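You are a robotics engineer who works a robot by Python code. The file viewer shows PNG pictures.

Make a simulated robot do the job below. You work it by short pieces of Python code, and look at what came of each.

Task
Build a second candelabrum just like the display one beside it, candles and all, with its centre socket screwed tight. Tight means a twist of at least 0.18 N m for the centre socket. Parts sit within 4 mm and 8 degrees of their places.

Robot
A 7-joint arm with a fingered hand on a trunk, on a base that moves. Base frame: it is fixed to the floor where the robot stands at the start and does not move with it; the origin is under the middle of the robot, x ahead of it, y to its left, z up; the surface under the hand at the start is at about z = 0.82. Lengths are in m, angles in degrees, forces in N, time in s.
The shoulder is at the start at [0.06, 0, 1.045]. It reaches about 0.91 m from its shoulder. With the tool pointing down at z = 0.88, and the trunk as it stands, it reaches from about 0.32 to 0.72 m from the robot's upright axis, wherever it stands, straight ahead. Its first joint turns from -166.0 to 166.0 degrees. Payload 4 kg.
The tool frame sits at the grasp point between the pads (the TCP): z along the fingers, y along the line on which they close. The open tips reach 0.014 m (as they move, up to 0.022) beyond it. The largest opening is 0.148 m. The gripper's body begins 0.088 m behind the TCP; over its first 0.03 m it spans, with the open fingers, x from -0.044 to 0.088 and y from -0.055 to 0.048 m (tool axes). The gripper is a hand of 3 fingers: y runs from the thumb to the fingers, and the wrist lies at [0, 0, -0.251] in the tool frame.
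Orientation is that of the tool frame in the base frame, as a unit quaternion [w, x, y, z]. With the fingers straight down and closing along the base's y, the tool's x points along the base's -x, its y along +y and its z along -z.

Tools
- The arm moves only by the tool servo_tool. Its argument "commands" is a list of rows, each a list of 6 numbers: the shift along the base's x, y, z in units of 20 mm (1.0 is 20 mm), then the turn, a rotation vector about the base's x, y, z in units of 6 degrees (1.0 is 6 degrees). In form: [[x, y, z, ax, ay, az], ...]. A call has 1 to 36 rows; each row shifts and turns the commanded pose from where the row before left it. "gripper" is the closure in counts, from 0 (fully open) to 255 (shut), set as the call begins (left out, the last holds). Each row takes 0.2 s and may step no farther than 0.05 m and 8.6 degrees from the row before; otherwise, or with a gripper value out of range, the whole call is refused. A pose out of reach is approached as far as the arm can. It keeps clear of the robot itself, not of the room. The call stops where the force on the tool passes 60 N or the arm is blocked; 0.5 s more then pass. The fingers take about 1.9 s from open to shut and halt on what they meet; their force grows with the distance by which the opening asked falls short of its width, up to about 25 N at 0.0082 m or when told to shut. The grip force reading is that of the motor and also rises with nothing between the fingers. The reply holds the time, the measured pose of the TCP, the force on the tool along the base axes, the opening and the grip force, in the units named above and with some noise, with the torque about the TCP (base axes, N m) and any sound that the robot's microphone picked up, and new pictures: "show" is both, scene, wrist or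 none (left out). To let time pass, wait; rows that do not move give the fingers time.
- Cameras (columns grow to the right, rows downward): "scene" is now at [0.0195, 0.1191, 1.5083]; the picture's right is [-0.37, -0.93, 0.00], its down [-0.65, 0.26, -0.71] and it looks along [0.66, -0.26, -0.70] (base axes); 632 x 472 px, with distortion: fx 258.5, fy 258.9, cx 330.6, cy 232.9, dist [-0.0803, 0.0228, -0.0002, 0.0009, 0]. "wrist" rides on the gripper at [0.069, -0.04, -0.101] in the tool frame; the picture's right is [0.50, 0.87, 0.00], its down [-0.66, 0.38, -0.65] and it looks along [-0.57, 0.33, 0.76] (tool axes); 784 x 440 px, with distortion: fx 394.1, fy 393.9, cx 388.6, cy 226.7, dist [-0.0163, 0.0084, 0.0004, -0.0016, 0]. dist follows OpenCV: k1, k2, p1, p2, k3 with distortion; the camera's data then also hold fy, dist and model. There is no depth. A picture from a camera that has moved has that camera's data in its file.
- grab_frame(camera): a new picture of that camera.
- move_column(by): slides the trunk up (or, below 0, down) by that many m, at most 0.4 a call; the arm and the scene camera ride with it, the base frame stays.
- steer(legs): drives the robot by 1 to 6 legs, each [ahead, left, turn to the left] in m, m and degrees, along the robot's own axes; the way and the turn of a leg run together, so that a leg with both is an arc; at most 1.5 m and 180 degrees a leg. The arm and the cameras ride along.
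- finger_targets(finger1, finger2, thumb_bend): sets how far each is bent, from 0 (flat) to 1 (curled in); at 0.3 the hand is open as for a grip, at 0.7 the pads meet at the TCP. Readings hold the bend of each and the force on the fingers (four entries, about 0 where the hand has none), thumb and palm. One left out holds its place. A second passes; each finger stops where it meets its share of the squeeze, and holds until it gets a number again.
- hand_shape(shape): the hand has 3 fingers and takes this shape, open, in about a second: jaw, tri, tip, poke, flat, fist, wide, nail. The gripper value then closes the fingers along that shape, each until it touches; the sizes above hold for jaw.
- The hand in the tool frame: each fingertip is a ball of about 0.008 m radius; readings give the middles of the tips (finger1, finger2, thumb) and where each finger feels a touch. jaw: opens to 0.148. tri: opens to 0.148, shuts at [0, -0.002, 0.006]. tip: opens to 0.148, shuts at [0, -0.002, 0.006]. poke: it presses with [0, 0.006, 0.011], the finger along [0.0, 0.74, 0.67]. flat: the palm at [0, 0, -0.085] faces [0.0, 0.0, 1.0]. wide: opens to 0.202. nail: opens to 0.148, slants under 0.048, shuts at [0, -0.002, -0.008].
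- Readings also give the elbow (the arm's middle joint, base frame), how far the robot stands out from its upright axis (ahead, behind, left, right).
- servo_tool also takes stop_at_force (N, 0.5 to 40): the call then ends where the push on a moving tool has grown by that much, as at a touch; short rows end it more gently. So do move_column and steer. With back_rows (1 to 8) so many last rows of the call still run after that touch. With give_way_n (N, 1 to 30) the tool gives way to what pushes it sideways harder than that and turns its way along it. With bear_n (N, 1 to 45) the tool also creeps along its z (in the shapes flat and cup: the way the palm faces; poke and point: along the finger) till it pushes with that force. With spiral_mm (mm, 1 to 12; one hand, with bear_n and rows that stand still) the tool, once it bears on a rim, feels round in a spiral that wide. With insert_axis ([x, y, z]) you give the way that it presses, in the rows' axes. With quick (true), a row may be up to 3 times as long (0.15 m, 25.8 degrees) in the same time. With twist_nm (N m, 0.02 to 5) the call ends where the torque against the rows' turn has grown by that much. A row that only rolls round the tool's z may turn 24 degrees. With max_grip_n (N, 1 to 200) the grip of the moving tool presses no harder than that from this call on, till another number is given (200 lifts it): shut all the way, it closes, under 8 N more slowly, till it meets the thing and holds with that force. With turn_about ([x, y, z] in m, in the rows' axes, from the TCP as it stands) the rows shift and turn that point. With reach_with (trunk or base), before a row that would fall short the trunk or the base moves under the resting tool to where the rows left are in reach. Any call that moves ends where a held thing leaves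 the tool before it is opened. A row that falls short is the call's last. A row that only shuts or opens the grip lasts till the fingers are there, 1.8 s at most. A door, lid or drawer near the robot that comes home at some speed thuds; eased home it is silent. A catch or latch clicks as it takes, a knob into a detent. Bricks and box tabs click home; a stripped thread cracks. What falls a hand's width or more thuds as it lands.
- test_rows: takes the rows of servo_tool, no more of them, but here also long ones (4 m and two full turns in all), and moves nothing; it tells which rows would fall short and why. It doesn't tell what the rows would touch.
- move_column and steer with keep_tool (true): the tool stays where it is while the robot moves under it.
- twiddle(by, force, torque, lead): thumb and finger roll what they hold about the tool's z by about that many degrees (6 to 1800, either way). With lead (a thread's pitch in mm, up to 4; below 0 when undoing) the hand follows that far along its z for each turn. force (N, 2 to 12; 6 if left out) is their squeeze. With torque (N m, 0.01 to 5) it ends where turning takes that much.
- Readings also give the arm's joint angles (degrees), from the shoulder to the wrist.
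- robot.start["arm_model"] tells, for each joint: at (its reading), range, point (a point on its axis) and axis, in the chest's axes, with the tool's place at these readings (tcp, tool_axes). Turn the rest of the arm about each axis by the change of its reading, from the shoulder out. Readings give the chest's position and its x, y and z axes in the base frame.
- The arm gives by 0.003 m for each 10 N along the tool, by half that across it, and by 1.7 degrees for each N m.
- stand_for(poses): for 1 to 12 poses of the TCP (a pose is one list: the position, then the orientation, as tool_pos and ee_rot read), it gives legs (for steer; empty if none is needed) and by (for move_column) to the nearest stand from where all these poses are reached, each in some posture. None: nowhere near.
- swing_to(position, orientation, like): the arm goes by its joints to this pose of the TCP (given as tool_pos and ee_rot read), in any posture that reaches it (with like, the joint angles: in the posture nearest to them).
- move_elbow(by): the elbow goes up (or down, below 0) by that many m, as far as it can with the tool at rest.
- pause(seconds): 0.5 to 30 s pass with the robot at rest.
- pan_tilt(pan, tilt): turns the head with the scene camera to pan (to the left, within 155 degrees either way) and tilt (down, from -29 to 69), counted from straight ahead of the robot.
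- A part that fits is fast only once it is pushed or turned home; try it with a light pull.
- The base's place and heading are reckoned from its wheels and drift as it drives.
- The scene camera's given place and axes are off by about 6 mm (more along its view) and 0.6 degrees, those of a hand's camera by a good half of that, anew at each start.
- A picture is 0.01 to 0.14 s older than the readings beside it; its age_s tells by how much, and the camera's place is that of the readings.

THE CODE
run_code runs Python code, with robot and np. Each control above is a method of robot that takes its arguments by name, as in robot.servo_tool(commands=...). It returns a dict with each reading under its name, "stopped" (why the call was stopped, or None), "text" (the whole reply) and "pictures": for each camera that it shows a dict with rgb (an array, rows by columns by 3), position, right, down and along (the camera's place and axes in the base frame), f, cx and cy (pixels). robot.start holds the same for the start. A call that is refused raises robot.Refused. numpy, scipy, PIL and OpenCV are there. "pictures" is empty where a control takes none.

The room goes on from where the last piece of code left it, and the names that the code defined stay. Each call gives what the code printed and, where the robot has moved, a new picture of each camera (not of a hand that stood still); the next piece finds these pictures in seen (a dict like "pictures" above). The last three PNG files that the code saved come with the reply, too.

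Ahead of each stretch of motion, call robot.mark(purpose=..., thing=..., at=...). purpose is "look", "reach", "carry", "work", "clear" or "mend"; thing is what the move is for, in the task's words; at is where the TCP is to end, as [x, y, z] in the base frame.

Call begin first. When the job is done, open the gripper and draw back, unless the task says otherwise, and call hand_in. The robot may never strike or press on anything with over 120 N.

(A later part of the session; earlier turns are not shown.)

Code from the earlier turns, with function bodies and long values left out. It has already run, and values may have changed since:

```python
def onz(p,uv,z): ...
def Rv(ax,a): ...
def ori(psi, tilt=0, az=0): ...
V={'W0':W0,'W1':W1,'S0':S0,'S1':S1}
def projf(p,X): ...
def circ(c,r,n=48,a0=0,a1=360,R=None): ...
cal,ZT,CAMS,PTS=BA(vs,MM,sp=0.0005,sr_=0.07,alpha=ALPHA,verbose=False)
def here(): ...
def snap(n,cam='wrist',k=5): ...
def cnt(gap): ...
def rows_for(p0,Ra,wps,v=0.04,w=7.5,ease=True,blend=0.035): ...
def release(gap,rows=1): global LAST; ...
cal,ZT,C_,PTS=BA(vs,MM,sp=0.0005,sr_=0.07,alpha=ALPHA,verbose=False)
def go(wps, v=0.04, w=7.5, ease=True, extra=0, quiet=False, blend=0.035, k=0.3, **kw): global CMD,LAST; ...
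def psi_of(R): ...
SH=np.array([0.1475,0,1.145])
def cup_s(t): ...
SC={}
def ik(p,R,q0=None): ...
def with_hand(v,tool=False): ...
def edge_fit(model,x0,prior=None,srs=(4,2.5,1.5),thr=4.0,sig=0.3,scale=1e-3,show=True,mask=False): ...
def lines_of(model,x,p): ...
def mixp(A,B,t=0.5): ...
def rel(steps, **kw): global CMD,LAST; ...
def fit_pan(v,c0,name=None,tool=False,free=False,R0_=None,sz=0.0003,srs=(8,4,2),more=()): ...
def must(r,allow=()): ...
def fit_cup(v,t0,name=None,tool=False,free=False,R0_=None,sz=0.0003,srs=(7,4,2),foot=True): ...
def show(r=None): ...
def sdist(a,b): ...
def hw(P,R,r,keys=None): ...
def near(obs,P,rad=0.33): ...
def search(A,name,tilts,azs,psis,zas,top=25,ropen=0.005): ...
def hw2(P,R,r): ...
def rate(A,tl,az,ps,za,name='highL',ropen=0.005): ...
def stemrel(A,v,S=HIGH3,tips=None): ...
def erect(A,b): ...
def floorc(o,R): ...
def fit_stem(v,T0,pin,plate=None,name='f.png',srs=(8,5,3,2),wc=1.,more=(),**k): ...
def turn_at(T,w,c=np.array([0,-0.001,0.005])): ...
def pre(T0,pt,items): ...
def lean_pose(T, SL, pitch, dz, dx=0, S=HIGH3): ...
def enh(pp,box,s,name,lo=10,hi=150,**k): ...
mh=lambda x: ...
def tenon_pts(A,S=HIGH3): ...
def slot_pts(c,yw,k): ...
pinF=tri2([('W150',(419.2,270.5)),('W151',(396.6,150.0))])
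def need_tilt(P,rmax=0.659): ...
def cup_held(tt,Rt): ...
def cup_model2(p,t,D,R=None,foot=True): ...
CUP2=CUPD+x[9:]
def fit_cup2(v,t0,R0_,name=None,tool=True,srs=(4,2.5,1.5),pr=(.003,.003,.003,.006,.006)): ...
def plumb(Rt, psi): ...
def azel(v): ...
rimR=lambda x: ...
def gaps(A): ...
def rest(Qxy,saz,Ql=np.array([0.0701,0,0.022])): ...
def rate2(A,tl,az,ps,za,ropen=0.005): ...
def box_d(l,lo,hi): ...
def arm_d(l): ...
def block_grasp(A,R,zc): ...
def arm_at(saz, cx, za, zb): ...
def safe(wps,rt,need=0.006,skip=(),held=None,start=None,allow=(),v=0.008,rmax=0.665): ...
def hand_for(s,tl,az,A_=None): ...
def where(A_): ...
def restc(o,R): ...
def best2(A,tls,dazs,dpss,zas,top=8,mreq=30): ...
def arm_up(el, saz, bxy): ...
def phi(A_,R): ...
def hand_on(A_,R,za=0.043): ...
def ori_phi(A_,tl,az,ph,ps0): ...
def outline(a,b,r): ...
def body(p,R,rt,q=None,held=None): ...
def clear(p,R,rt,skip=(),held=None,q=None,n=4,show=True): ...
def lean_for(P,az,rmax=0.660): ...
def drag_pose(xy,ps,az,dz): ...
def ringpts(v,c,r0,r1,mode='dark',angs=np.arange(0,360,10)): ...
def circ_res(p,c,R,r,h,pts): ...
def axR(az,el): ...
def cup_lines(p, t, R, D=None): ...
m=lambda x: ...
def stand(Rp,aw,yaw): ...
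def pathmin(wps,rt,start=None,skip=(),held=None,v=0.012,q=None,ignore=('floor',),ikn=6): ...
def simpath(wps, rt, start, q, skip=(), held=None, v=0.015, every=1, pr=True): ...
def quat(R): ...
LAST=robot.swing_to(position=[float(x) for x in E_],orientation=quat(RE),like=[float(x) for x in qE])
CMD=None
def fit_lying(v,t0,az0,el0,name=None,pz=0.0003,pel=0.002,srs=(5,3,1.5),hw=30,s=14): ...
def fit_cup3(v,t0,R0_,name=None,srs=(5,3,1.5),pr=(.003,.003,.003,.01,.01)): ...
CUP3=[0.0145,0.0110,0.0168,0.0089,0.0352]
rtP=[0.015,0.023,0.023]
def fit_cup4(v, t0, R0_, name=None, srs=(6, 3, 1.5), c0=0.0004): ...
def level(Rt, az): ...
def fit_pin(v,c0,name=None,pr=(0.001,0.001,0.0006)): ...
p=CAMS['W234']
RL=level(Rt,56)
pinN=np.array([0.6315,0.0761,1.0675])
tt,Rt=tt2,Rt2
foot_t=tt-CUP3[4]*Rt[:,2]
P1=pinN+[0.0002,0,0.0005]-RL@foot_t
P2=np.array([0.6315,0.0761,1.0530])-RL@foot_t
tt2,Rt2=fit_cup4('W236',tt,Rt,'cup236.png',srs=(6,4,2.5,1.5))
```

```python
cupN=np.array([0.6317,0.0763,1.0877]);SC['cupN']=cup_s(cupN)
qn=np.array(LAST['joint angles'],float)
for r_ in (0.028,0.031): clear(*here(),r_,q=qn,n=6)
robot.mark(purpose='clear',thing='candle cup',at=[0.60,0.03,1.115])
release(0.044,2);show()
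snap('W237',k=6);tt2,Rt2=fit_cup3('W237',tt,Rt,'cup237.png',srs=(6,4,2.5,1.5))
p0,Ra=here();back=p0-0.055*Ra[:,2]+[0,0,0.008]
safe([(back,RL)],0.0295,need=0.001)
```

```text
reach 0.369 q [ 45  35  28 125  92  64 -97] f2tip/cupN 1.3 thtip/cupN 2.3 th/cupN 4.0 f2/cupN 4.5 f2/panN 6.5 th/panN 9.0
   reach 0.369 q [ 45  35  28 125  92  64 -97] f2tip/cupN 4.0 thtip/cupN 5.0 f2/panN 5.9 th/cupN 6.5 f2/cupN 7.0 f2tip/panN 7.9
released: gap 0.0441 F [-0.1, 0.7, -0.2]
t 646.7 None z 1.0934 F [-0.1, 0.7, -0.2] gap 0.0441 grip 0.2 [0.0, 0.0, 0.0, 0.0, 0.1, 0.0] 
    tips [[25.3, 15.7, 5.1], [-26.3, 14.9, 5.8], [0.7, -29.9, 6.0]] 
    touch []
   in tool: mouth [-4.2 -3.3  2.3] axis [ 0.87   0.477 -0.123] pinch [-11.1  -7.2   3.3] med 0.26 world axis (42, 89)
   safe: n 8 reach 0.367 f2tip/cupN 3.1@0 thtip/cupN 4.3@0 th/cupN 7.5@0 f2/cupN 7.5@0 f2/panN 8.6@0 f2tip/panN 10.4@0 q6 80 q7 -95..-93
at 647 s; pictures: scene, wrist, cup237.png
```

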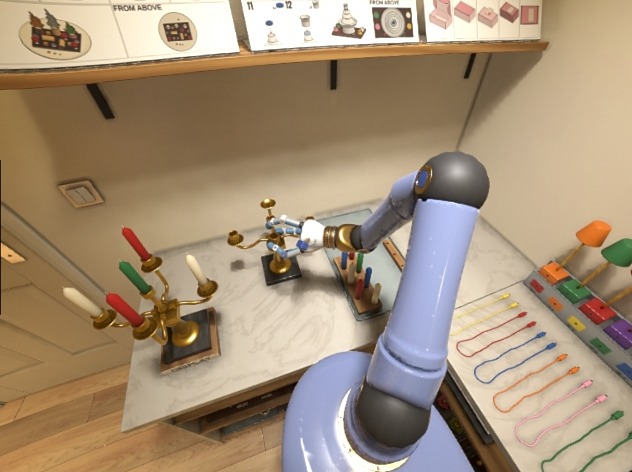

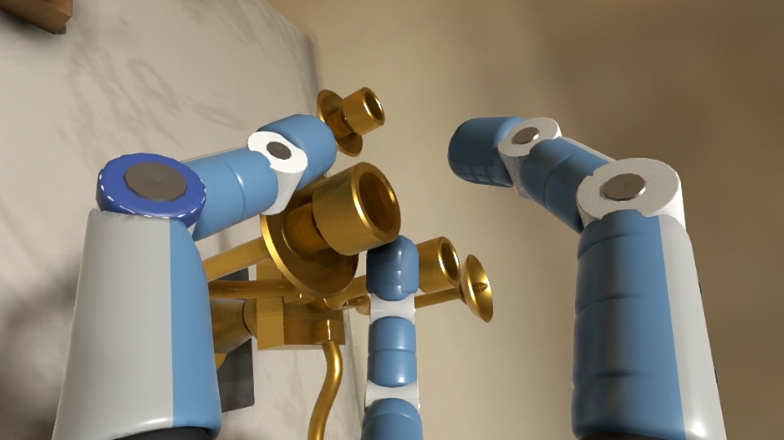

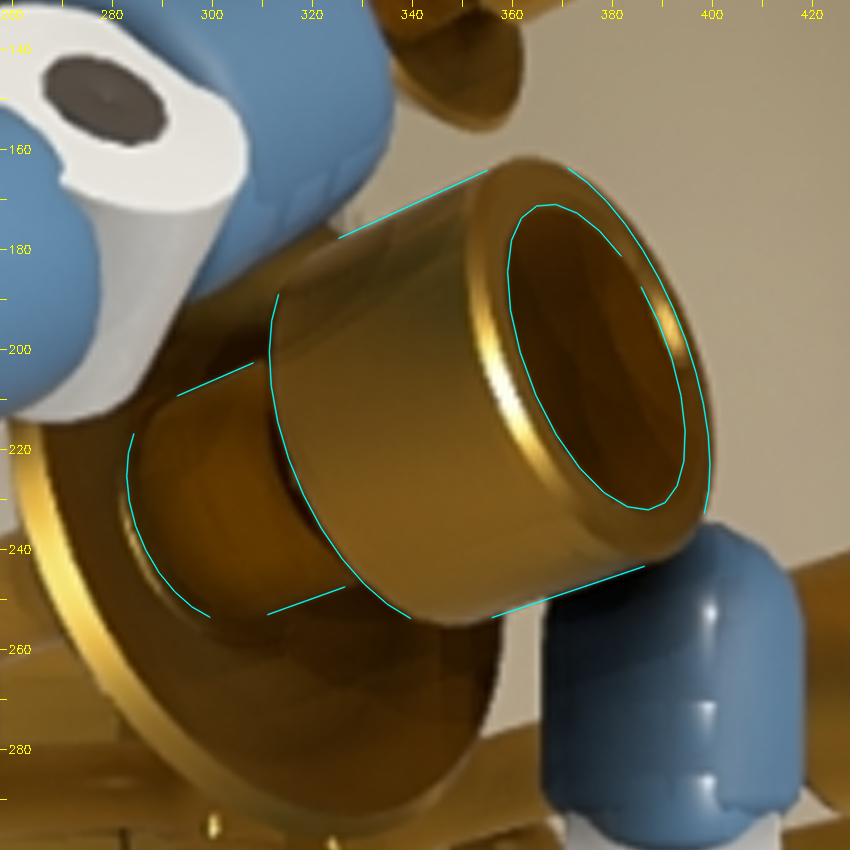

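```python
cup4=np.array([0.7099,-0.2143,0.8598]);cupF=np.array([0.8170,0.056,1.0875])
for psi in (-110,-95,-80,-65,-50):
    for da in (-15,0,15):
        R=ori(psi,11.5,psi+210+da);P=cup4-[0,0,0.009]-R@[0,0,0.0045];q,e=ik(P,R,[30,70,20,40,-20,70,-20])
        c=[c for c in clear(P,R,0.029,skip=('cup4',),q=q,show=False) if c[2]!='floor'][:3]
        print(psi,psi+210+da,'r %.3f'%np.linalg.norm(P-0.251*R[:,2]-SH),q.round().astype(int),' '.join('%s/%s %.0f'%(a,b,d*1e3) for d,a,b in c))
for tl in (8,9,10,11):
    R=ori(-206,tl,4);P=cupF-[0,0,0.009]-R@[0,0,0.0045];q,e=ik(P,R,[0,60,20,30,-20,80,130]);print(tl,'hover reach %.3f'%np.linalg.norm(P+[0,0,0.027]-0.251*R[:,2]-SH),end='');clear(P,R,0.029,q=q)
```

```text
-110 85 r 0.619 [ 27  67   3  55   9  62 -10] th/redB -12 thtip/block 6 thtip/redB 8
-110 100 r 0.631 [26 70  3 49  8 68 -8] th/redB -12 thtip/block 7 thtip/redB 8
-110 115 r 0.641 [25 73  2 43  5 73 -6] th/redB -11 thtip/block 8 thtip/redB 8
-95 100 r 0.631 [ 26  70   3  49   7  68 -23] th/redB 2 thtip/block 4 th/block 9
-95 115 r 0.641 [ 25  73   3  43   5  73 -21] th/redB 1 thtip/block 6 th/block 10
-95 130 r 0.648 [ 24  75   3  38   3  77 -19] th/redB 1 thtip/block 7 thtip/redB 10
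-80 115 r 0.641 [ 25  73   3  43   5  73 -36] thtip/block 6 th/block 11 th/redB 13
-80 130 r 0.648 [ 24  75   3  38   2  77 -34] thtip/block 7 th/block 12 th/redB 13
-80 145 r 0.653 [ 23  77   3  34   0  80 -32] thtip/block 8 th/redB 13 th/block 13
-65 130 r 0.648 [ 24  75   3  38   2  77 -49] cam/redB 7 thtip/block 11 th/block 15
-65 145 r 0.653 [ 23  77   3  34   0  80 -47] cam/redB 10 thtip/block 12 th/block 16
-65 160 r 0.654 [ 22  78   3  32  -3  81 -45] cam/redB 12 thtip/block 13 th/block 17
-50 145 r 0.653 [ 23  77   3  34   0  80 -62] cam/redB 6 thtip/block 17 th/block 21
-50 160 r 0.654 [ 22  78   3  32  -3  81 -60] cam/redB 6 thtip/block 18 f1tip/block 22
-50 175 r 0.652 [ 20  77   3  34  -6  80 -58] cam/redB 6 thtip/block 18 f1tip/block 21
8 hover reach 0.671   reach 0.663 q [ -4  64   2  19  -2  89 121] f2tip/panF 6.5 f2/panF 11.4 f1tip/panF 12.8 thtip/panF 12.9
9 hover reach 0.667   reach 0.659 q [ -4  60   2  27  -2  83 121] f2tip/panF 5.9 f2/panF 10.8 f1tip/panF 13.0 thtip/panF 13.2
10 hover reach 0.662   reach 0.654 q [ -4  58   2  32  -2  80 121] f2tip/panF 5.4 f2/panF 10.2 f1tip/panF 13.2 thtip/panF 13.4
11 hover reach 0.658   reach 0.650 q [ -4  56   2  36  -2  77 122] f2tip/panF 4.9 f2/panF 9.7 f1tip/panF 13.5 thtip/panF 13.7
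at 647 s; pictures: none, as the robot has not moved
```

```python
Rq=ori(-75,12,135);Pq=cup4-[0,0,0.0088]-Rq@[0,0,0.0045];Plook=Pq-0.04*Rq[:,2]
p0,Ra=here();back=p0-0.06*Ra[:,2]+[0,0,0.012]
wps=[(back,RL),(np.array([0.635,-0.10,1.125]),mixp((p0,RL),(Pq,Rq),0.5)[1]),(np.array([0.735,-0.235,1.02]),Rq),(Plook,Rq)]
safe.blend=0.02
simpath(wps+[(Pq,Rq)],0.03,(p0,Ra),LAST['joint angles'],every=2,v=0.02,skip=('cup4',))
safe(wps,0.03,need=0.010,allow=('cupN','panN'))
print(robot.test_rows(commands=rows_for(p0,Ra,wps,0.03,6))['text'])
```

```text
0 [0.619 0.059 1.1  ] r 0.365 [ 47  33  27 126  90  65 -96] f2tip/cupN 9 thtip/cupN 10
2 [0.601 0.026 1.112] r 0.364 [ 51  30  25 126  84  69 -91] thtip/cupN 39 f2tip/cupN 41
4 [ 0.605 -0.004  1.116] r 0.396 [ 50  27  22 120  74  68 -81] thtip/cupN 60 thtip/panN 61
6 [ 0.613 -0.028  1.119] r 0.429 [ 48  26  19 112  65  68 -71] f2/cupR 77 thtip/panN 79
8 [ 0.621 -0.053  1.121] r 0.464 [ 46  27  16 104  55  70 -63] f2/cupR 77 f2tip/cupR 78
10 [ 0.628 -0.078  1.123] r 0.498 [ 43  28  14  96  46  72 -55] f2tip/cupR 81 f2/cupR 82
12 [ 0.638 -0.103  1.12 ] r 0.532 [ 39  31  11  86  38  75 -49] f2tip/cupR 86 f2/cupR 89
14 [ 0.657 -0.13   1.102] r 0.567 [ 35  37   8  76  30  78 -45] f1tip/cupR 82 f1/cupR 86
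16 [ 0.677 -0.157  1.081] r 0.600 [ 31  44   6  63  23  83 -42] f1tip/cupR 72 f1/cupR 74
18 [ 0.697 -0.183  1.06 ] r 0.633 [ 28  53   2  48  17  89 -39] f1/cupR 79 f1tip/cupR 80
20 [ 0.717 -0.21   1.039] r 0.664 [ 25  70  -1  16  12 104 -37] thtip/redB 79 th/redB 83
22 [ 0.733 -0.233  1.012] r 0.687 [ 23  74  -5  13   9 102 -38] thtip/redB 75 th/redB 78
24 [ 0.728 -0.23   0.973] r 0.677 [ 23  78  -6  13  10 100 -39] thtip/redB 50 th/redB 51
26 [ 0.722 -0.225  0.934] r 0.666 [ 23  81  -6  13  10  97 -39] th/redB 32 thtip/redB 33
28 [ 0.716 -0.221  0.894] r 0.658 [ 22  77  -6  28  10  87 -40] th/redB 24 thtip/redB 25
30 [ 0.711 -0.215  0.855] r 0.652 [ 21  77  -6  34  10  80 -41] thtip/block 9 th/block 13
   min clear 8.6 @30 end q [ 21.  77.  -6.  34.  10.  80. -41.]
   safe: n 64 reach 0.687 f2tip/cupN 3.8@0 thtip/cupN 5.0@0 f2/cupN 8.1@0 th/cupN 8.2@0 f2/panN 9.2@0 f2tip/panN 10.9@0 q6 104 q7 -95..-37
Traceback (most recent call last):
  File "code406", line 7, in <module>
    safe(wps,0.03,need=0.010,allow=('cupN','panN'))
    ~~~~^^^^^^^^^^^^^^^^^^^^^^^^^^^^^^^^^^^^^^^^^^^
  File "code329", line 14, in safe
    if bad or mx>rmax: raise Halt('too close: %s reach %.3f'%(bad[:3],mx))
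                       ^^^^^^^^^^^^^^^^^^^^^^^^^^^^^^^^^^^^^^^^^^^^^^^^^^^
Halt: too close: [] reach 0.687
at 647 s; pictures: none, as the robot has not moved
```

```python
Rm=ori(-78,2,135)
wps=[(back,RL),(np.array([0.635,-0.10,1.125]),mixp((p0,RL),(Pq,Rm),0.5)[1]),(np.array([0.724,-0.226,1.0]),Rm),(Plook,Rq)]
simpath(wps+[(Pq,Rq)],0.03,(p0,Ra),LAST['joint angles'],every=30,v=0.02,skip=('cup4',))
safe(wps,0.03,need=0.012,allow=('cupN','panN'))
must(go([(p0-0.02*Ra[:,2]+[0,0,0.003],RL)],v=0.008,w=3,ease=False,quiet=True))
robot.mark(purpose='reach',thing='candle cup',at=[float(x) for x in Pq])
must(go(wps,v=0.03,w=6,max_grip_n=200))
safe.blend=0.035
snap('W238');cup4b,_=fit_cup('W238',cup4,'cup238.png')
```

```text
0 [0.619 0.059 1.1  ] r 0.365 [ 47  33  27 126  90  65 -96] f2tip/cupN 8 thtip/cupN 10
30 [ 0.711 -0.215  0.855] r 0.652 [ 22  77  -2  34   7  80 -40] thtip/block 9 th/block 13
   min clear 8.5 @0 end q [ 22.  77.  -2.  34.   7.  80. -40.]
   safe: n 62 reach 0.658 f2tip/cupN 3.7@0 thtip/cupN 5.0@0 f2/cupN 8.1@0 th/cupN 8.2@0 f2/panN 9.1@0 f2tip/panN 10.8@0 q6 86 q7 -95..-34
t 652.1 stop None F [-0.5, -0.9, 0.5] T [-0.01, -0.04, 0.0] gap 0.0437 grip 0.0 ff [0.0, 0.0, 0.0, 0.0] q [22, 77, 0, 27, 4, 86, -39] ch 1.145
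   at [ 0.7165 -0.2212  0.8939] err mm [ 0.1 -0.4 -0.6] deg [-0.1   0.06  0.27]
   cup top [ 0.7096 -0.2136  0.8594] shift [-0.3  0.7 -0.4] axis [-0.  0.  1.] med 0.41
at 652 s; pictures: scene, wrist, cup238.png
```

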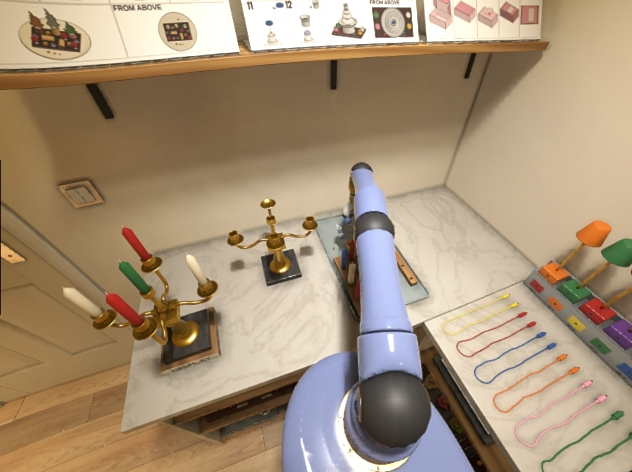

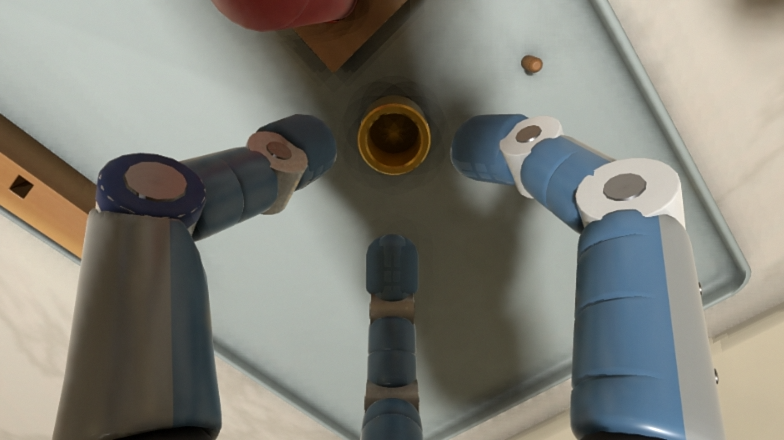

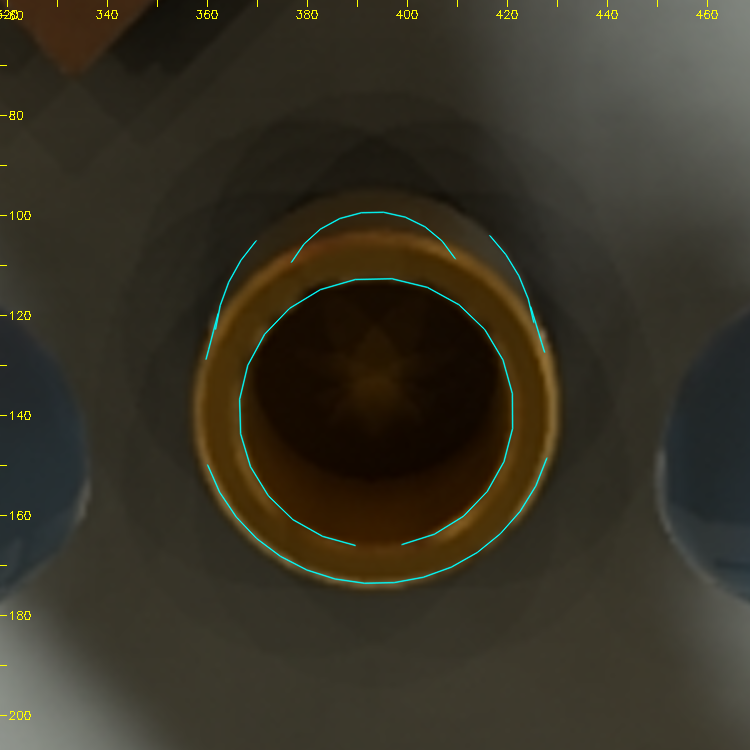

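```python
cup4=np.array([0.7097,-0.2137,0.8597]);Pq=cup4-[0,0,0.0085]-Rq@[0,0,0.0045]
wps=[(Pq-0.012*Rq[:,2],Rq),(Pq,Rq)]
safe(wps,0.03,need=0.006,skip=('cup4',))
must(go(wps,v=0.005,w=3,stop_at_force=3))
snap('W239');c_b,_=fit_cup('W239',cup4)
Tc,Rc=V['W239']['tcp'],V['W239']['R'];e_=Rc.T@(c_b-[0,0,0.0085]-Tc);print('grip pt in tool',(e_*1e3).round(1))
if np.hypot(e_[0],e_[1])<0.002 and abs(e_[2]-0.0045)<0.002:
    rel([([0,0,0],6)],gripper=cnt(0.017),max_grip_n=6);show()
    snap('W240');tt,Rt=fit_cup2('W240',Rc.T@(c_b-Tc),Rc.T,'cup240.png')
```

```text
safe: n 5 reach 0.657 thtip/block 8.4@4 f2tip/floor 10.2@4 f2/floor 13.3@4 th/block 13.4@4 th/redB 15.3@4 cam/redB 16.0@4 q6 84 q7 -39..-38
t 654.3 stop None F [-0.8, 0.5, 0.1] T [0.01, 0.01, -0.01] gap 0.0437 grip 0.1 ff [0.0, 0.0, 0.0, 0.0] q [22, 76, 0, 34, 5, 79, -39] ch 1.1449
   at [ 0.7121 -0.2145  0.8553] err mm [ 1.7 -0.1 -0.3] deg [-0.16 -0.01  0.24]
   cup top [ 0.711  -0.2141  0.8587] shift [ 1.3 -0.4 -1. ] axis [-0.001  0.002  1.   ] med 0.43
grip pt in tool [-0.3 -0.4  5.2]
t 656.3 stop None F [-1.2, -0.5, 0.6] T [0.02, -0.02, 0.02] gap 0.0246 grip 5.7 ff [5.3, 5.5, 5.6, 0.0] q [22, 76, 0, 34, 5, 79, -39] ch 1.1449
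   >> mean force: [0.02, 0.05, 0.0]
   >> touch: [[0.0104, 0.008, 0.0044], [-0.0145, 0.0078, 0.0057], [-0.0014, -0.0131, 0.0045]]
   at [ 0.7121 -0.2145  0.8553] moved mm [ 0.  -0.1  0. ] asked [0. 0. 0.]
t 656.3 None z 0.8551 F [-1.2, -0.5, 0.6] gap 0.0246 grip 5.7 [5.3, 5.5, 0.0, 0.1, 5.6, 0.0] 
    tips [[16.1, 9.5, 4.1], [-18.6, 10.8, 6.2], [0.1, -19.0, 6.5]] 
    touch [[10.4, 8.0, 4.4], [-14.5, 7.8, 5.7], [-1.4, -13.1, 4.5]]
   cup top [-0.0001  0.0006 -0.0035] axis [ 0.139 -0.075 -0.987] tilt 9.1 med 0.28 foot [-0.005   0.0033  0.0308]
at 656 s; pictures: scene, wrist, cup240.png
```

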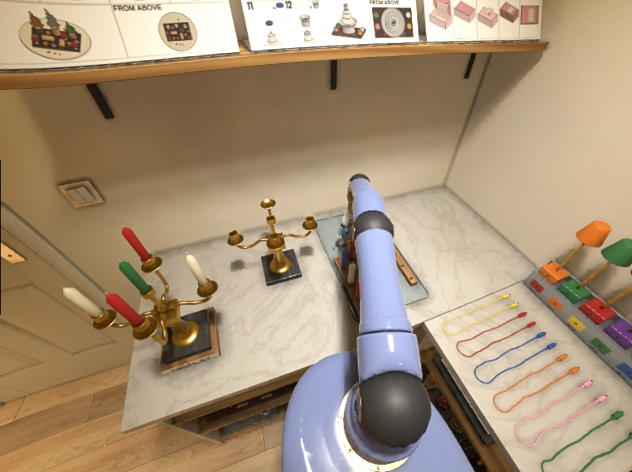

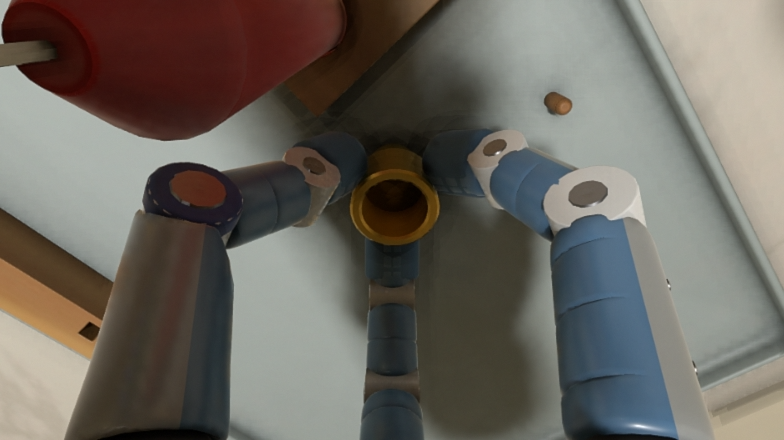

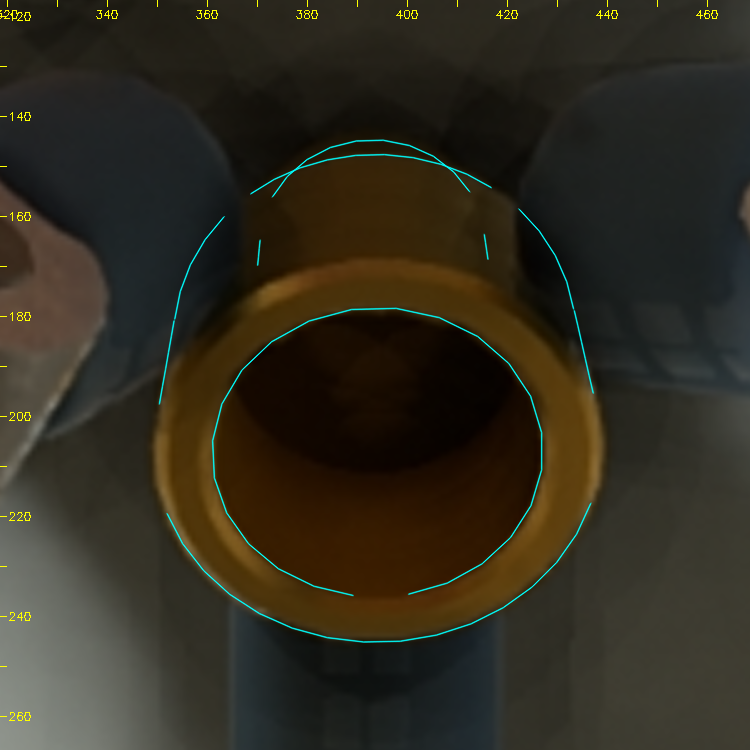

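```python
print([ (k,str(v)[:200]) for k,v in robot.start.items() if 'col' in k or 'trunk' in k]);print([l for l in LAST['text'].split('\n') if 'trunk' in l.lower() or 'column' in l.lower()])
SC.pop('cup4',None)
foot_t=tt-CUP2[4]*Rt[:,2]
RF=ori(-206,12,4);PF=pinF+[0,0,0.02]-RF@foot_t
wps=[(np.array([0.722,-0.224,0.92]),ori(-75,9,135)),(np.array([0.735,-0.19,1.08]),ori(-130,5,-15)),(np.array([0.795,-0.02,1.15]),ori(-195,14,0)),(PF,RF)]
simpath(wps,0.02,here(),LAST['joint angles'],every=3,v=0.02,held=cup_held(tt,Rt))
safe(wps,0.02,need=0.012,held=cup_held(tt,Rt),allow=('floor',))
```

```text
[('trunk travel left (down, up)', '[-0.48, 0.11]')]
['trunk travel left (down, up): [-0.58, 0.01]']
0 [ 0.715 -0.217  0.875] r 0.652 [ 22  75  -1  34   5  81 -39] th/redB 22 thtip/redB 28
3 [ 0.723 -0.22   0.932] r 0.648 [ 22  68  -2  38   5  81 -34] th/redB 31 thtip/redB 35
6 [ 0.726 -0.214  0.969] r 0.638 [ 21  61  -4  45   7  78 -22] th/redB 40 thtip/redB 42
9 [ 0.729 -0.206  1.003] r 0.630 [ 19  56  -6  49   9  76 -11] thtip/redB 58 th/redB 59
12 [ 0.732 -0.199  1.037] r 0.625 [16 52 -9 52 10 75  2] thtip/redB 86 held/redB 87
15 [ 0.735 -0.189  1.068] r 0.624 [ 13  48 -12  53  10  75  14] th/cupR 98 th/panR 98
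18 [ 0.743 -0.166  1.089] r 0.624 [ 10  47 -14  53  12  76  28] th/cupR 84 thtip/cupR 85
21 [ 0.754 -0.136  1.102] r 0.625 [  6  46 -16  52  14  76  42] thtip/cupR 71 th/cupR 72
24 [ 0.765 -0.105  1.115] r 0.626 [  3  45 -18  51  16  76  56] held/cupR 72 thtip/cupR 73
27 [ 0.776 -0.074  1.128] r 0.629 [ -1  45 -20  50  17  76  70] wrist/shelf 73 fore/shelf 74
30 [ 0.787 -0.042  1.14 ] r 0.633 [ -5  46 -22  48  18  76  85] wrist/shelf 63 fore/shelf 64
33 [0.801 0.002 1.14 ] r 0.642 [ -9  49 -24  42  19  78 101] held/panF 57 wrist/shelf 58
36 [0.816 0.056 1.118] r 0.656 [-11  57 -24  31  21  83 115] held/highL 16 held/panF 33
   min clear 15.6 @36 end q [-11.  57. -24.  31.  21.  83. 115.]
   safe: n 63 reach 0.656 held/floor 5.8@0 held/highL 15.6@62 thtip/block 18.6@0 th/redB 19.6@0 f2tip/floor 20.0@0 cam/redB 21.7@0 q6 81 q7 -38..120
at 656 s; pictures: none, as the robot has not moved
```

```python
robot.mark(purpose='carry',thing='candle cup',at=[0.817,0.056,1.083])
must(go([(CMD[0]-0.012*Rq[:,2],Rq)],v=0.006,w=3,ease=False,quiet=True));show()
must(go(wps,v=0.03,w=6.5))
show()
snap('W241',k=6);tt2,Rt2=fit_cup2('W241',tt,Rt,'cup241.png')
cF,_=fit_pan('W241',np.array([0.8166,0.0556,1.052]),'pan241.png')
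```

```text
t 657.1 None z 0.8678 F [-1.1, 0.4, -0.2] gap 0.0246 grip 6.4 [5.3, 5.5, 0.1, 0.0, 5.7, 0.1] 
    tips [[16.1, 9.5, 4.1], [-18.6, 10.8, 6.2], [0.1, -19.0, 6.5]] 
    touch [[11.7, 8.0, 5.3], [-14.0, 7.8, 5.6], [-1.5, -13.3, 4.9]]
t 662.3 stop None F [-0.6, -0.7, -0.8] T [0.01, 0.01, 0.0] gap 0.025 grip 5.8 ff [4.6, 6.0, 5.3, 0.1] q [-10, 57, -23, 29, 20, 83, 115] ch 1.1449
   >> touch: [[0.0116, 0.008, 0.0048], [-0.0142, 0.0077, 0.0064], [-0.0005, -0.0132, 0.005]]
   at [0.8153 0.0559 1.1176] err mm [-0.3 -0.2 -0.7] deg [-0.02  0.22 -0.27]
t 662.3 None z 1.1181 F [-0.6, -0.7, -0.8] gap 0.025 grip 5.8 [4.6, 6.0, 0.1, 0.0, 5.3, 0.1] 
    tips [[17.7, 10.0, 6.0], [-18.1, 11.3, 4.6], [0.1, -19.0, 6.5]] 
    touch [[11.6, 8.0, 4.8], [-14.2, 7.7, 6.4], [-0.5, -13.2, 5.0]]
   cup top [ 0.0004  0.001  -0.0035] axis [ 0.139 -0.046 -0.989] tilt 8.5 med 0.14 foot [-0.0044  0.0026  0.0309]
   pan [0.8159 0.0555 1.052 ] shift [-0.7 -0.1 -0. ] tilt [ 0. -0.] med 0.23
at 662 s; pictures: scene, wrist, cup241.png, pan241.png
```

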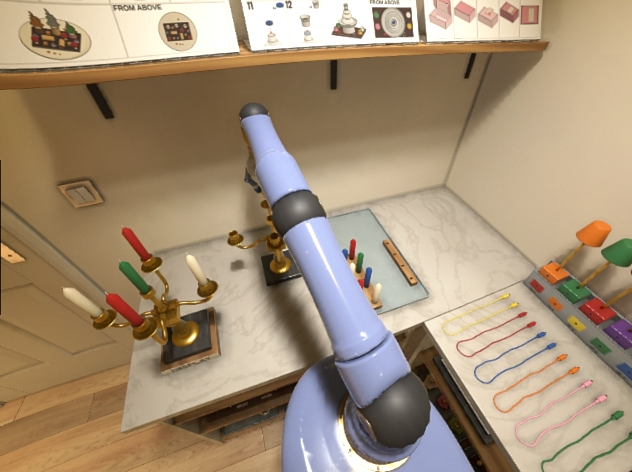

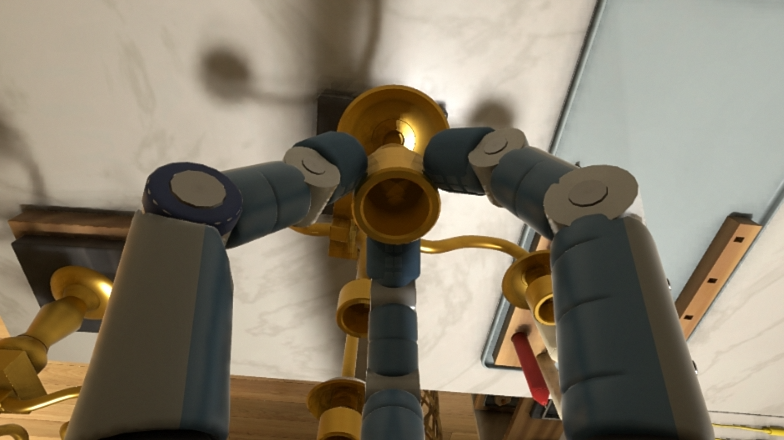

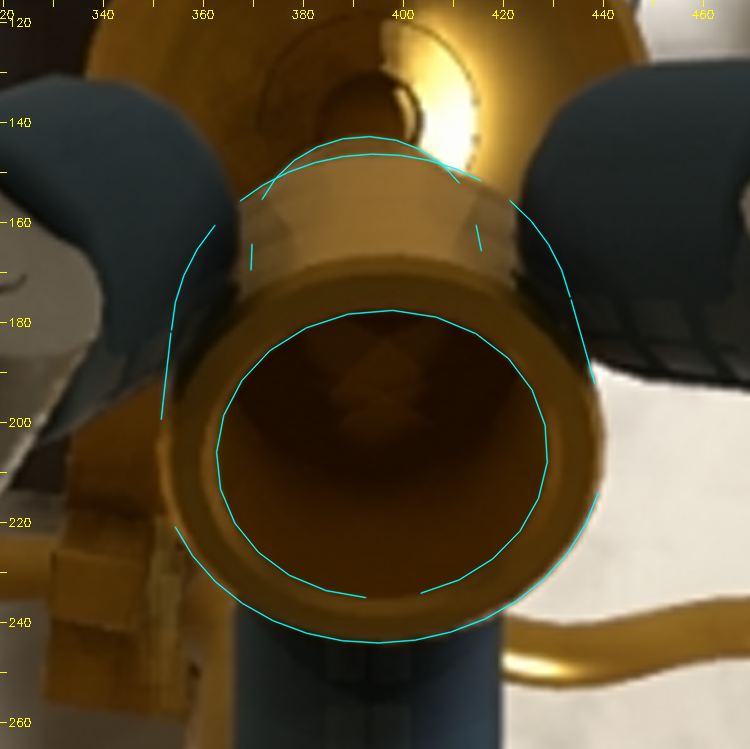

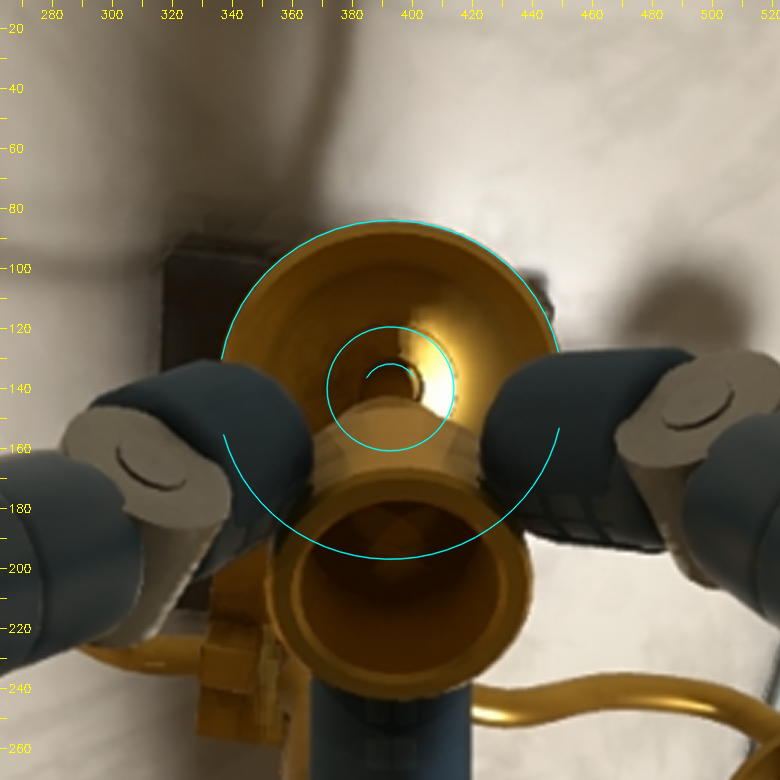

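```python
tt,Rt=tt2,Rt2;foot_t=tt-CUP2[4]*Rt[:,2]
pinF=np.array([0.8161,0.0557,1.0669])
Rpl=plumb(Rt,-213);print(azel(Rpl[:,2]),psi_of(Rpl))
Rpl=plumb(Rt,-206);print(azel(Rpl[:,2]))
R1=Rv([0,-1,0],1.7)@Rpl;P1=pinF+[0,0,0.003]-R1@foot_t
R2=Rv([0,-1,0],0.3)@Rpl;P2=np.array([0.8161,0.0556,1.0515])-R2@foot_t
for P,R in ((P1,R1),(P2,R2)): print(P,azel(R[:,2]),azel(R@Rt[:,2]),end='');clear(P,R,0.029,q=ik(P,R)[0])
must(go([(P1,R1)],v=0.005,w=1.0,stop_at_force=2.5))
snap('W242',k=6);tt2,Rt2=fit_cup2('W242',tt,Rt)
Tc,Rc=V['W242']['tcp'],V['W242']['R'];print('foot',Tc+Rc@(tt2-CUP2[4]*Rt2[:,2]),azel(Rc@Rt2[:,2]))
cF,_=fit_pan('W242',cF,'pan242.png')
```

```text
(-15, -82) 146.8
(-8, -82)
[0.8157 0.0567 1.1012] (-6, -80) (-180, 88)   reach 0.659 q [ -6  59  -3  26   0  85 121] f2tip/panF 23.6 f2tip/highL 24.4 f2/panF 27.8 f2/highL 30.3
[0.8165 0.0566 1.0828] (-7, -81) (-180, 90)   reach 0.661 q [ -6  62  -3  24   0  85 121] f2tip/panF 6.0 f2/panF 10.9 thtip/panF 12.4 f1tip/panF 13.4
t 663.7 stop None F [0.1, -0.4, -1.3] T [-0.02, 0.01, -0.01] gap 0.025 grip 5.9 ff [4.4, 6.2, 5.3, 0.0] q [-10, 61, -23, 23, 19, 87, 117] ch 1.1449
   >> touch: [[0.011, 0.009, 0.0052], [-0.0142, 0.0065, 0.0062], [-0.001, -0.0129, 0.0046]]
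   at [0.8175 0.0562 1.1013] err mm [ 1.8 -0.5  0.1] deg [0.09 0.23 0.  ]
   cup top [ 0.0001  0.001  -0.0036] axis [ 0.139 -0.041 -0.989] tilt 8.3 med 0.11 foot [-0.0047  0.0024  0.0308]
foot [0.8176 0.0556 1.0701] (-167, 88)
   pan [0.8169 0.0554 1.0518] shift [ 1.1 -0.1 -0.2] tilt [ 0. -0.] med 0.23
at 664 s; pictures: scene, wrist, pan242.png
```

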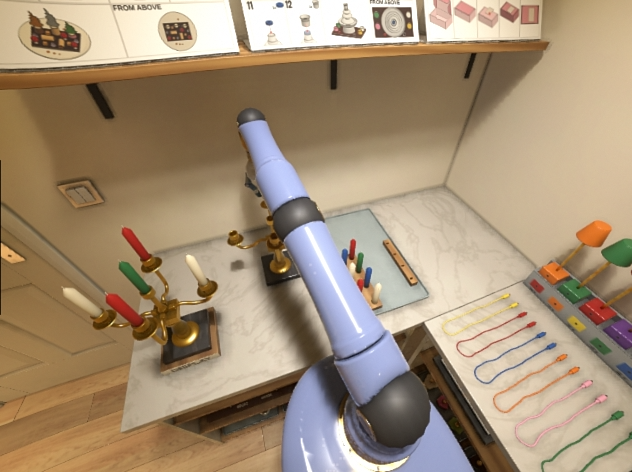

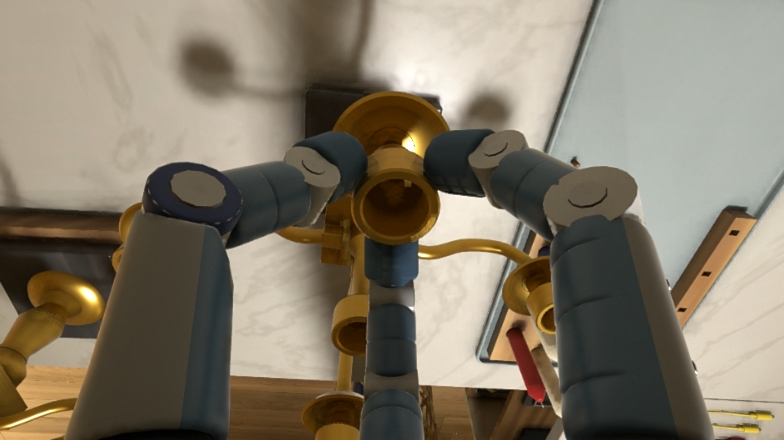

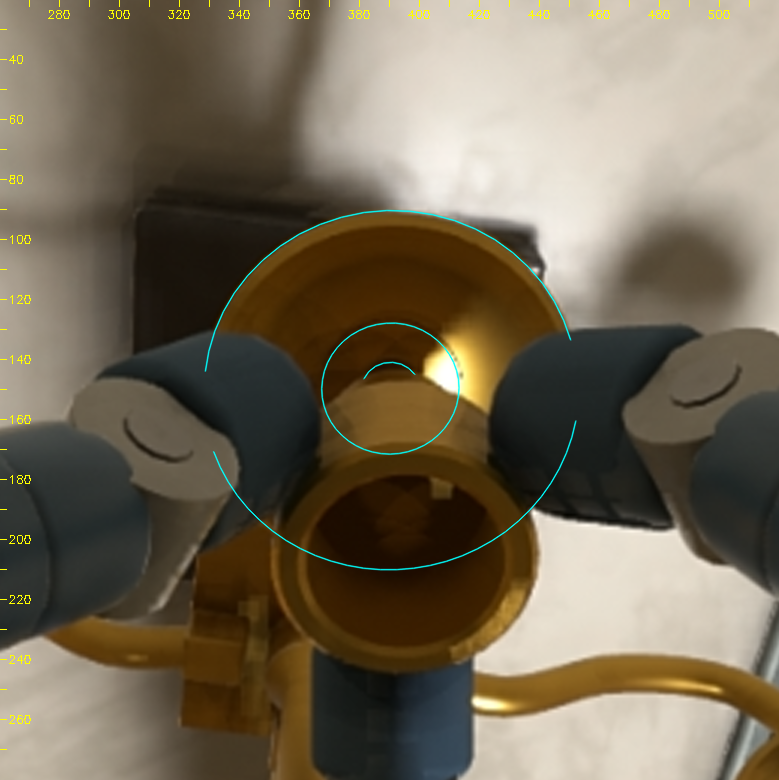

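```python
P2=np.array([0.8165,0.0555,1.0512])-R2@foot_t
r=go([(P2,R2)],v=0.0035,w=1.0,ease=False,stop_at_force=2.5)
show()
snap('W243',k=6);tt2,Rt2=fit_cup2('W243',tt,Rt,'cup243.png')
Tc,Rc=V['W243']['tcp'],V['W243']['R'];print('foot',Tc+Rc@(tt2-CUP2[4]*Rt2[:,2]),azel(Rc@Rt2[:,2]))
cF,_=fit_pan('W243',cF)
```

```text
t 665.3 stop None F [-0.1, -0.7, 1.2] T [0.0, 0.03, 0.0] gap 0.0249 grip 5.9 ff [4.8, 5.8, 5.0, 0.0] q [-10, 62, -23, 23, 19, 86, 117] ch 1.145
   >> touch: [[0.0123, 0.0073, 0.0049], [-0.0142, 0.008, 0.0065], [-0.0015, -0.0125, 0.0055]]
   at [0.8169 0.0574 1.084 ] err mm [0.  0.9 1.5] deg [0.   0.09 0.01]
t 665.3 None z 1.0834 F [-0.1, -0.7, 1.2] gap 0.0249 grip 5.9 [4.8, 5.8, 0.0, 0.1, 5.0, 0.0] 
    tips [[17.2, 10.0, 5.4], [-18.6, 10.9, 4.9], [0.1, -19.0, 6.5]] 
    touch [[12.3, 7.3, 4.9], [-14.2, 8.0, 6.5], [-1.5, -12.5, 5.5]]
   cup top [ 0.0004  0.0009 -0.0039] axis [ 0.146 -0.048 -0.988] tilt 8.9 med 0.07 foot [-0.0047  0.0026  0.0305]
foot [0.8162 0.0566 1.053 ] (-27, 90)
   pan [0.8164 0.0564 1.052 ] shift [-0.5  0.9  0.2] tilt [-0.  0.] med 0.13
at 665 s; pictures: scene, wrist, cup243.png
```

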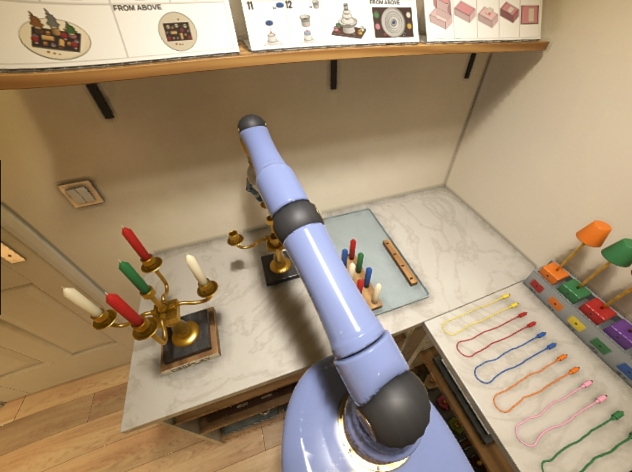

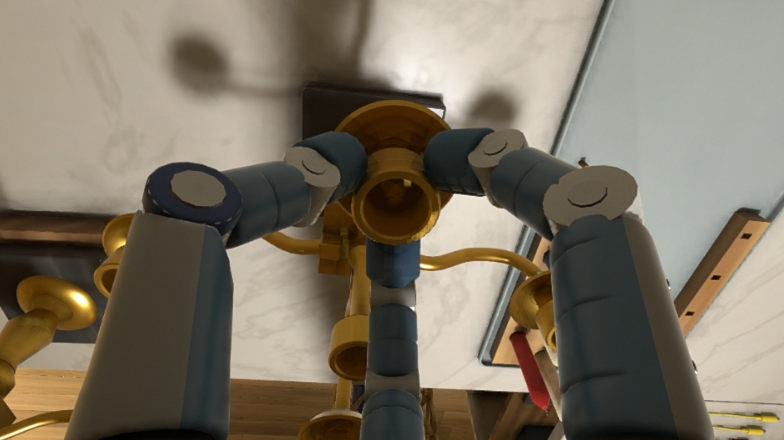

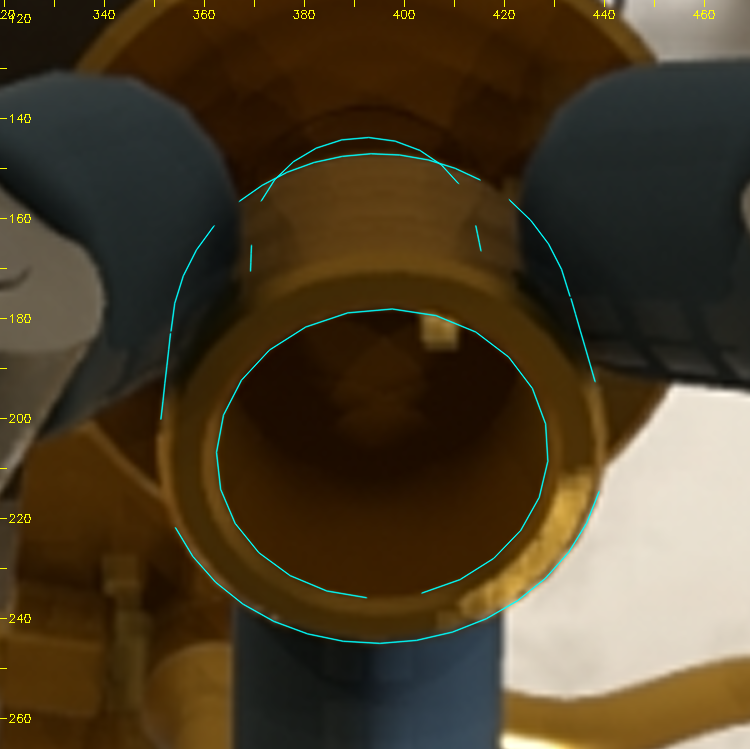

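```python
robot.mark(purpose='clear',thing='candle cup',at=[0.81,0.056,1.13])
release(0.042,2);show()
snap('W244',k=8)
Tc,Rc=V['W244']['tcp'],V['W244']['R']
cupF,RcF=fit_cup2('W244',Tc+Rc@tt2,np.eye(3),'cup244.png',tool=False)
cF,_=fit_pan('W244',cF);print('top over pan disc mm',((cupF-cF)*1e3).round(1))
SC['cupF']=cup_s(cupF)
print(PTS if 'PTS' in globals() else None)
```

```text
released: gap 0.0419 F [-0.5, -0.1, 1.2]
t 666.6 None z 1.0832 F [-0.5, -0.1, 1.2] gap 0.0419 grip 0.0 [0.1, 0.0, 0.0, 0.0, 0.0, 0.1] 
    tips [[24.5, 14.2, 6.3], [-25.0, 14.7, 4.8], [-0.3, -29.7, 6.1]] 
    touch []
   cup top [0.8169 0.0568 1.0877] axis [ 0.032 -0.003  0.999] tilt 1.8 med 0.09 foot [0.8158 0.0569 1.0529]
   pan [0.8164 0.0564 1.0522] shift [-0.   0.   0.2] tilt [0. 0.] med 0.15
top over pan disc mm [ 0.4  0.4 35.4]
{'vase': array([ 0.622 , -0.3241,  0.898 ]), 'ball': array([ 0.4403, -0.3495,  0.8539]), 'slot1': array([ 0.4877, -0.3528,  0.8437]), 'slot3': array([ 0.6078, -0.3588,  0.8436]), 'hub': array([ 0.4597, -0.254 ,  0.8467]), 'pan4': array([ 0.6181, -0.2553,  0.826 ]), 'pan3': array([ 0.7431, -0.2804,  0.8261]), 'pan2': array([ 0.7925, -0.2004,  0.8261]), 'cup4': array([ 0.7098, -0.2151,  0.8594]), 'cup2': array([ 0.8139, -0.2863,  0.8593]), 'csock': array([ 0.7332, -0.155 ,  0.9219]), 'white1': array([ 0.4583, -0.1856,  0.9514]), 'redA': array([ 0.4936, -0.1422,  0.9514]), 'white2': array([ 0.559 , -0.1457,  0.9513]), 'blue1': array([ 0.5243, -0.1891,  0.9514]), 'blue2': array([ 0.6253, -0.1488,  0.9513]), 'green': array([ 0.591 , -0.1919,  0.9514]), 'rackc': array([ 0.6868, -0.3792,  0.8437]), 'blkn': array([ 0.4363, -0.2035,  0.8368]), 'blkf': array([ 0.6799, -0.2148,  0.8368]), 'cup1': array([ 0.8488, -0.3515,  0.8594]), 'redB': array([ 0.6567, -0.195 ,  0.9514]),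 'pan1': array([ 0.865 , -0.2644,  0.8261]), 'cup3': array([ 0.7985, -0.1481,  0.8597]), 'tipL': array([ 0.7821, -0.1104,  0.8482]), 'tenL1': array([ 0.8458, -0.2247,  0.8298]), 'tenL2': array([ 0.8505, -0.2171,  0.8285]), 'rodN': array([0.7187, 0.0616, 0.9753]), 'rodL': array([0.7277, 0.061 , 0.975 ]), 'rodR': array([0.719, 0.071, 0.975]), 'baseC': array([0.6628, 0.1327, 0.8407]), 'rodtip': array([0.7244, 0.0665, 0.9895]), 'baseFR': array([ 0.7835, -0.0011,  0.8407]), 'baseFL': array([0.7906, 0.1258, 0.8408]), 'hubtop': array([0.7235, 0.0656, 0.9764]), 'hubk0': array([0.7558, 0.0913, 0.9764]), 'hubk1': array([0.6979, 0.0978, 0.9765]), 'hubk2': array([0.6914, 0.0399, 0.9764]), 'hubk3': array([0.7493, 0.0333, 0.9764])}
at 667 s; pictures: scene, wrist, cup244.png
```

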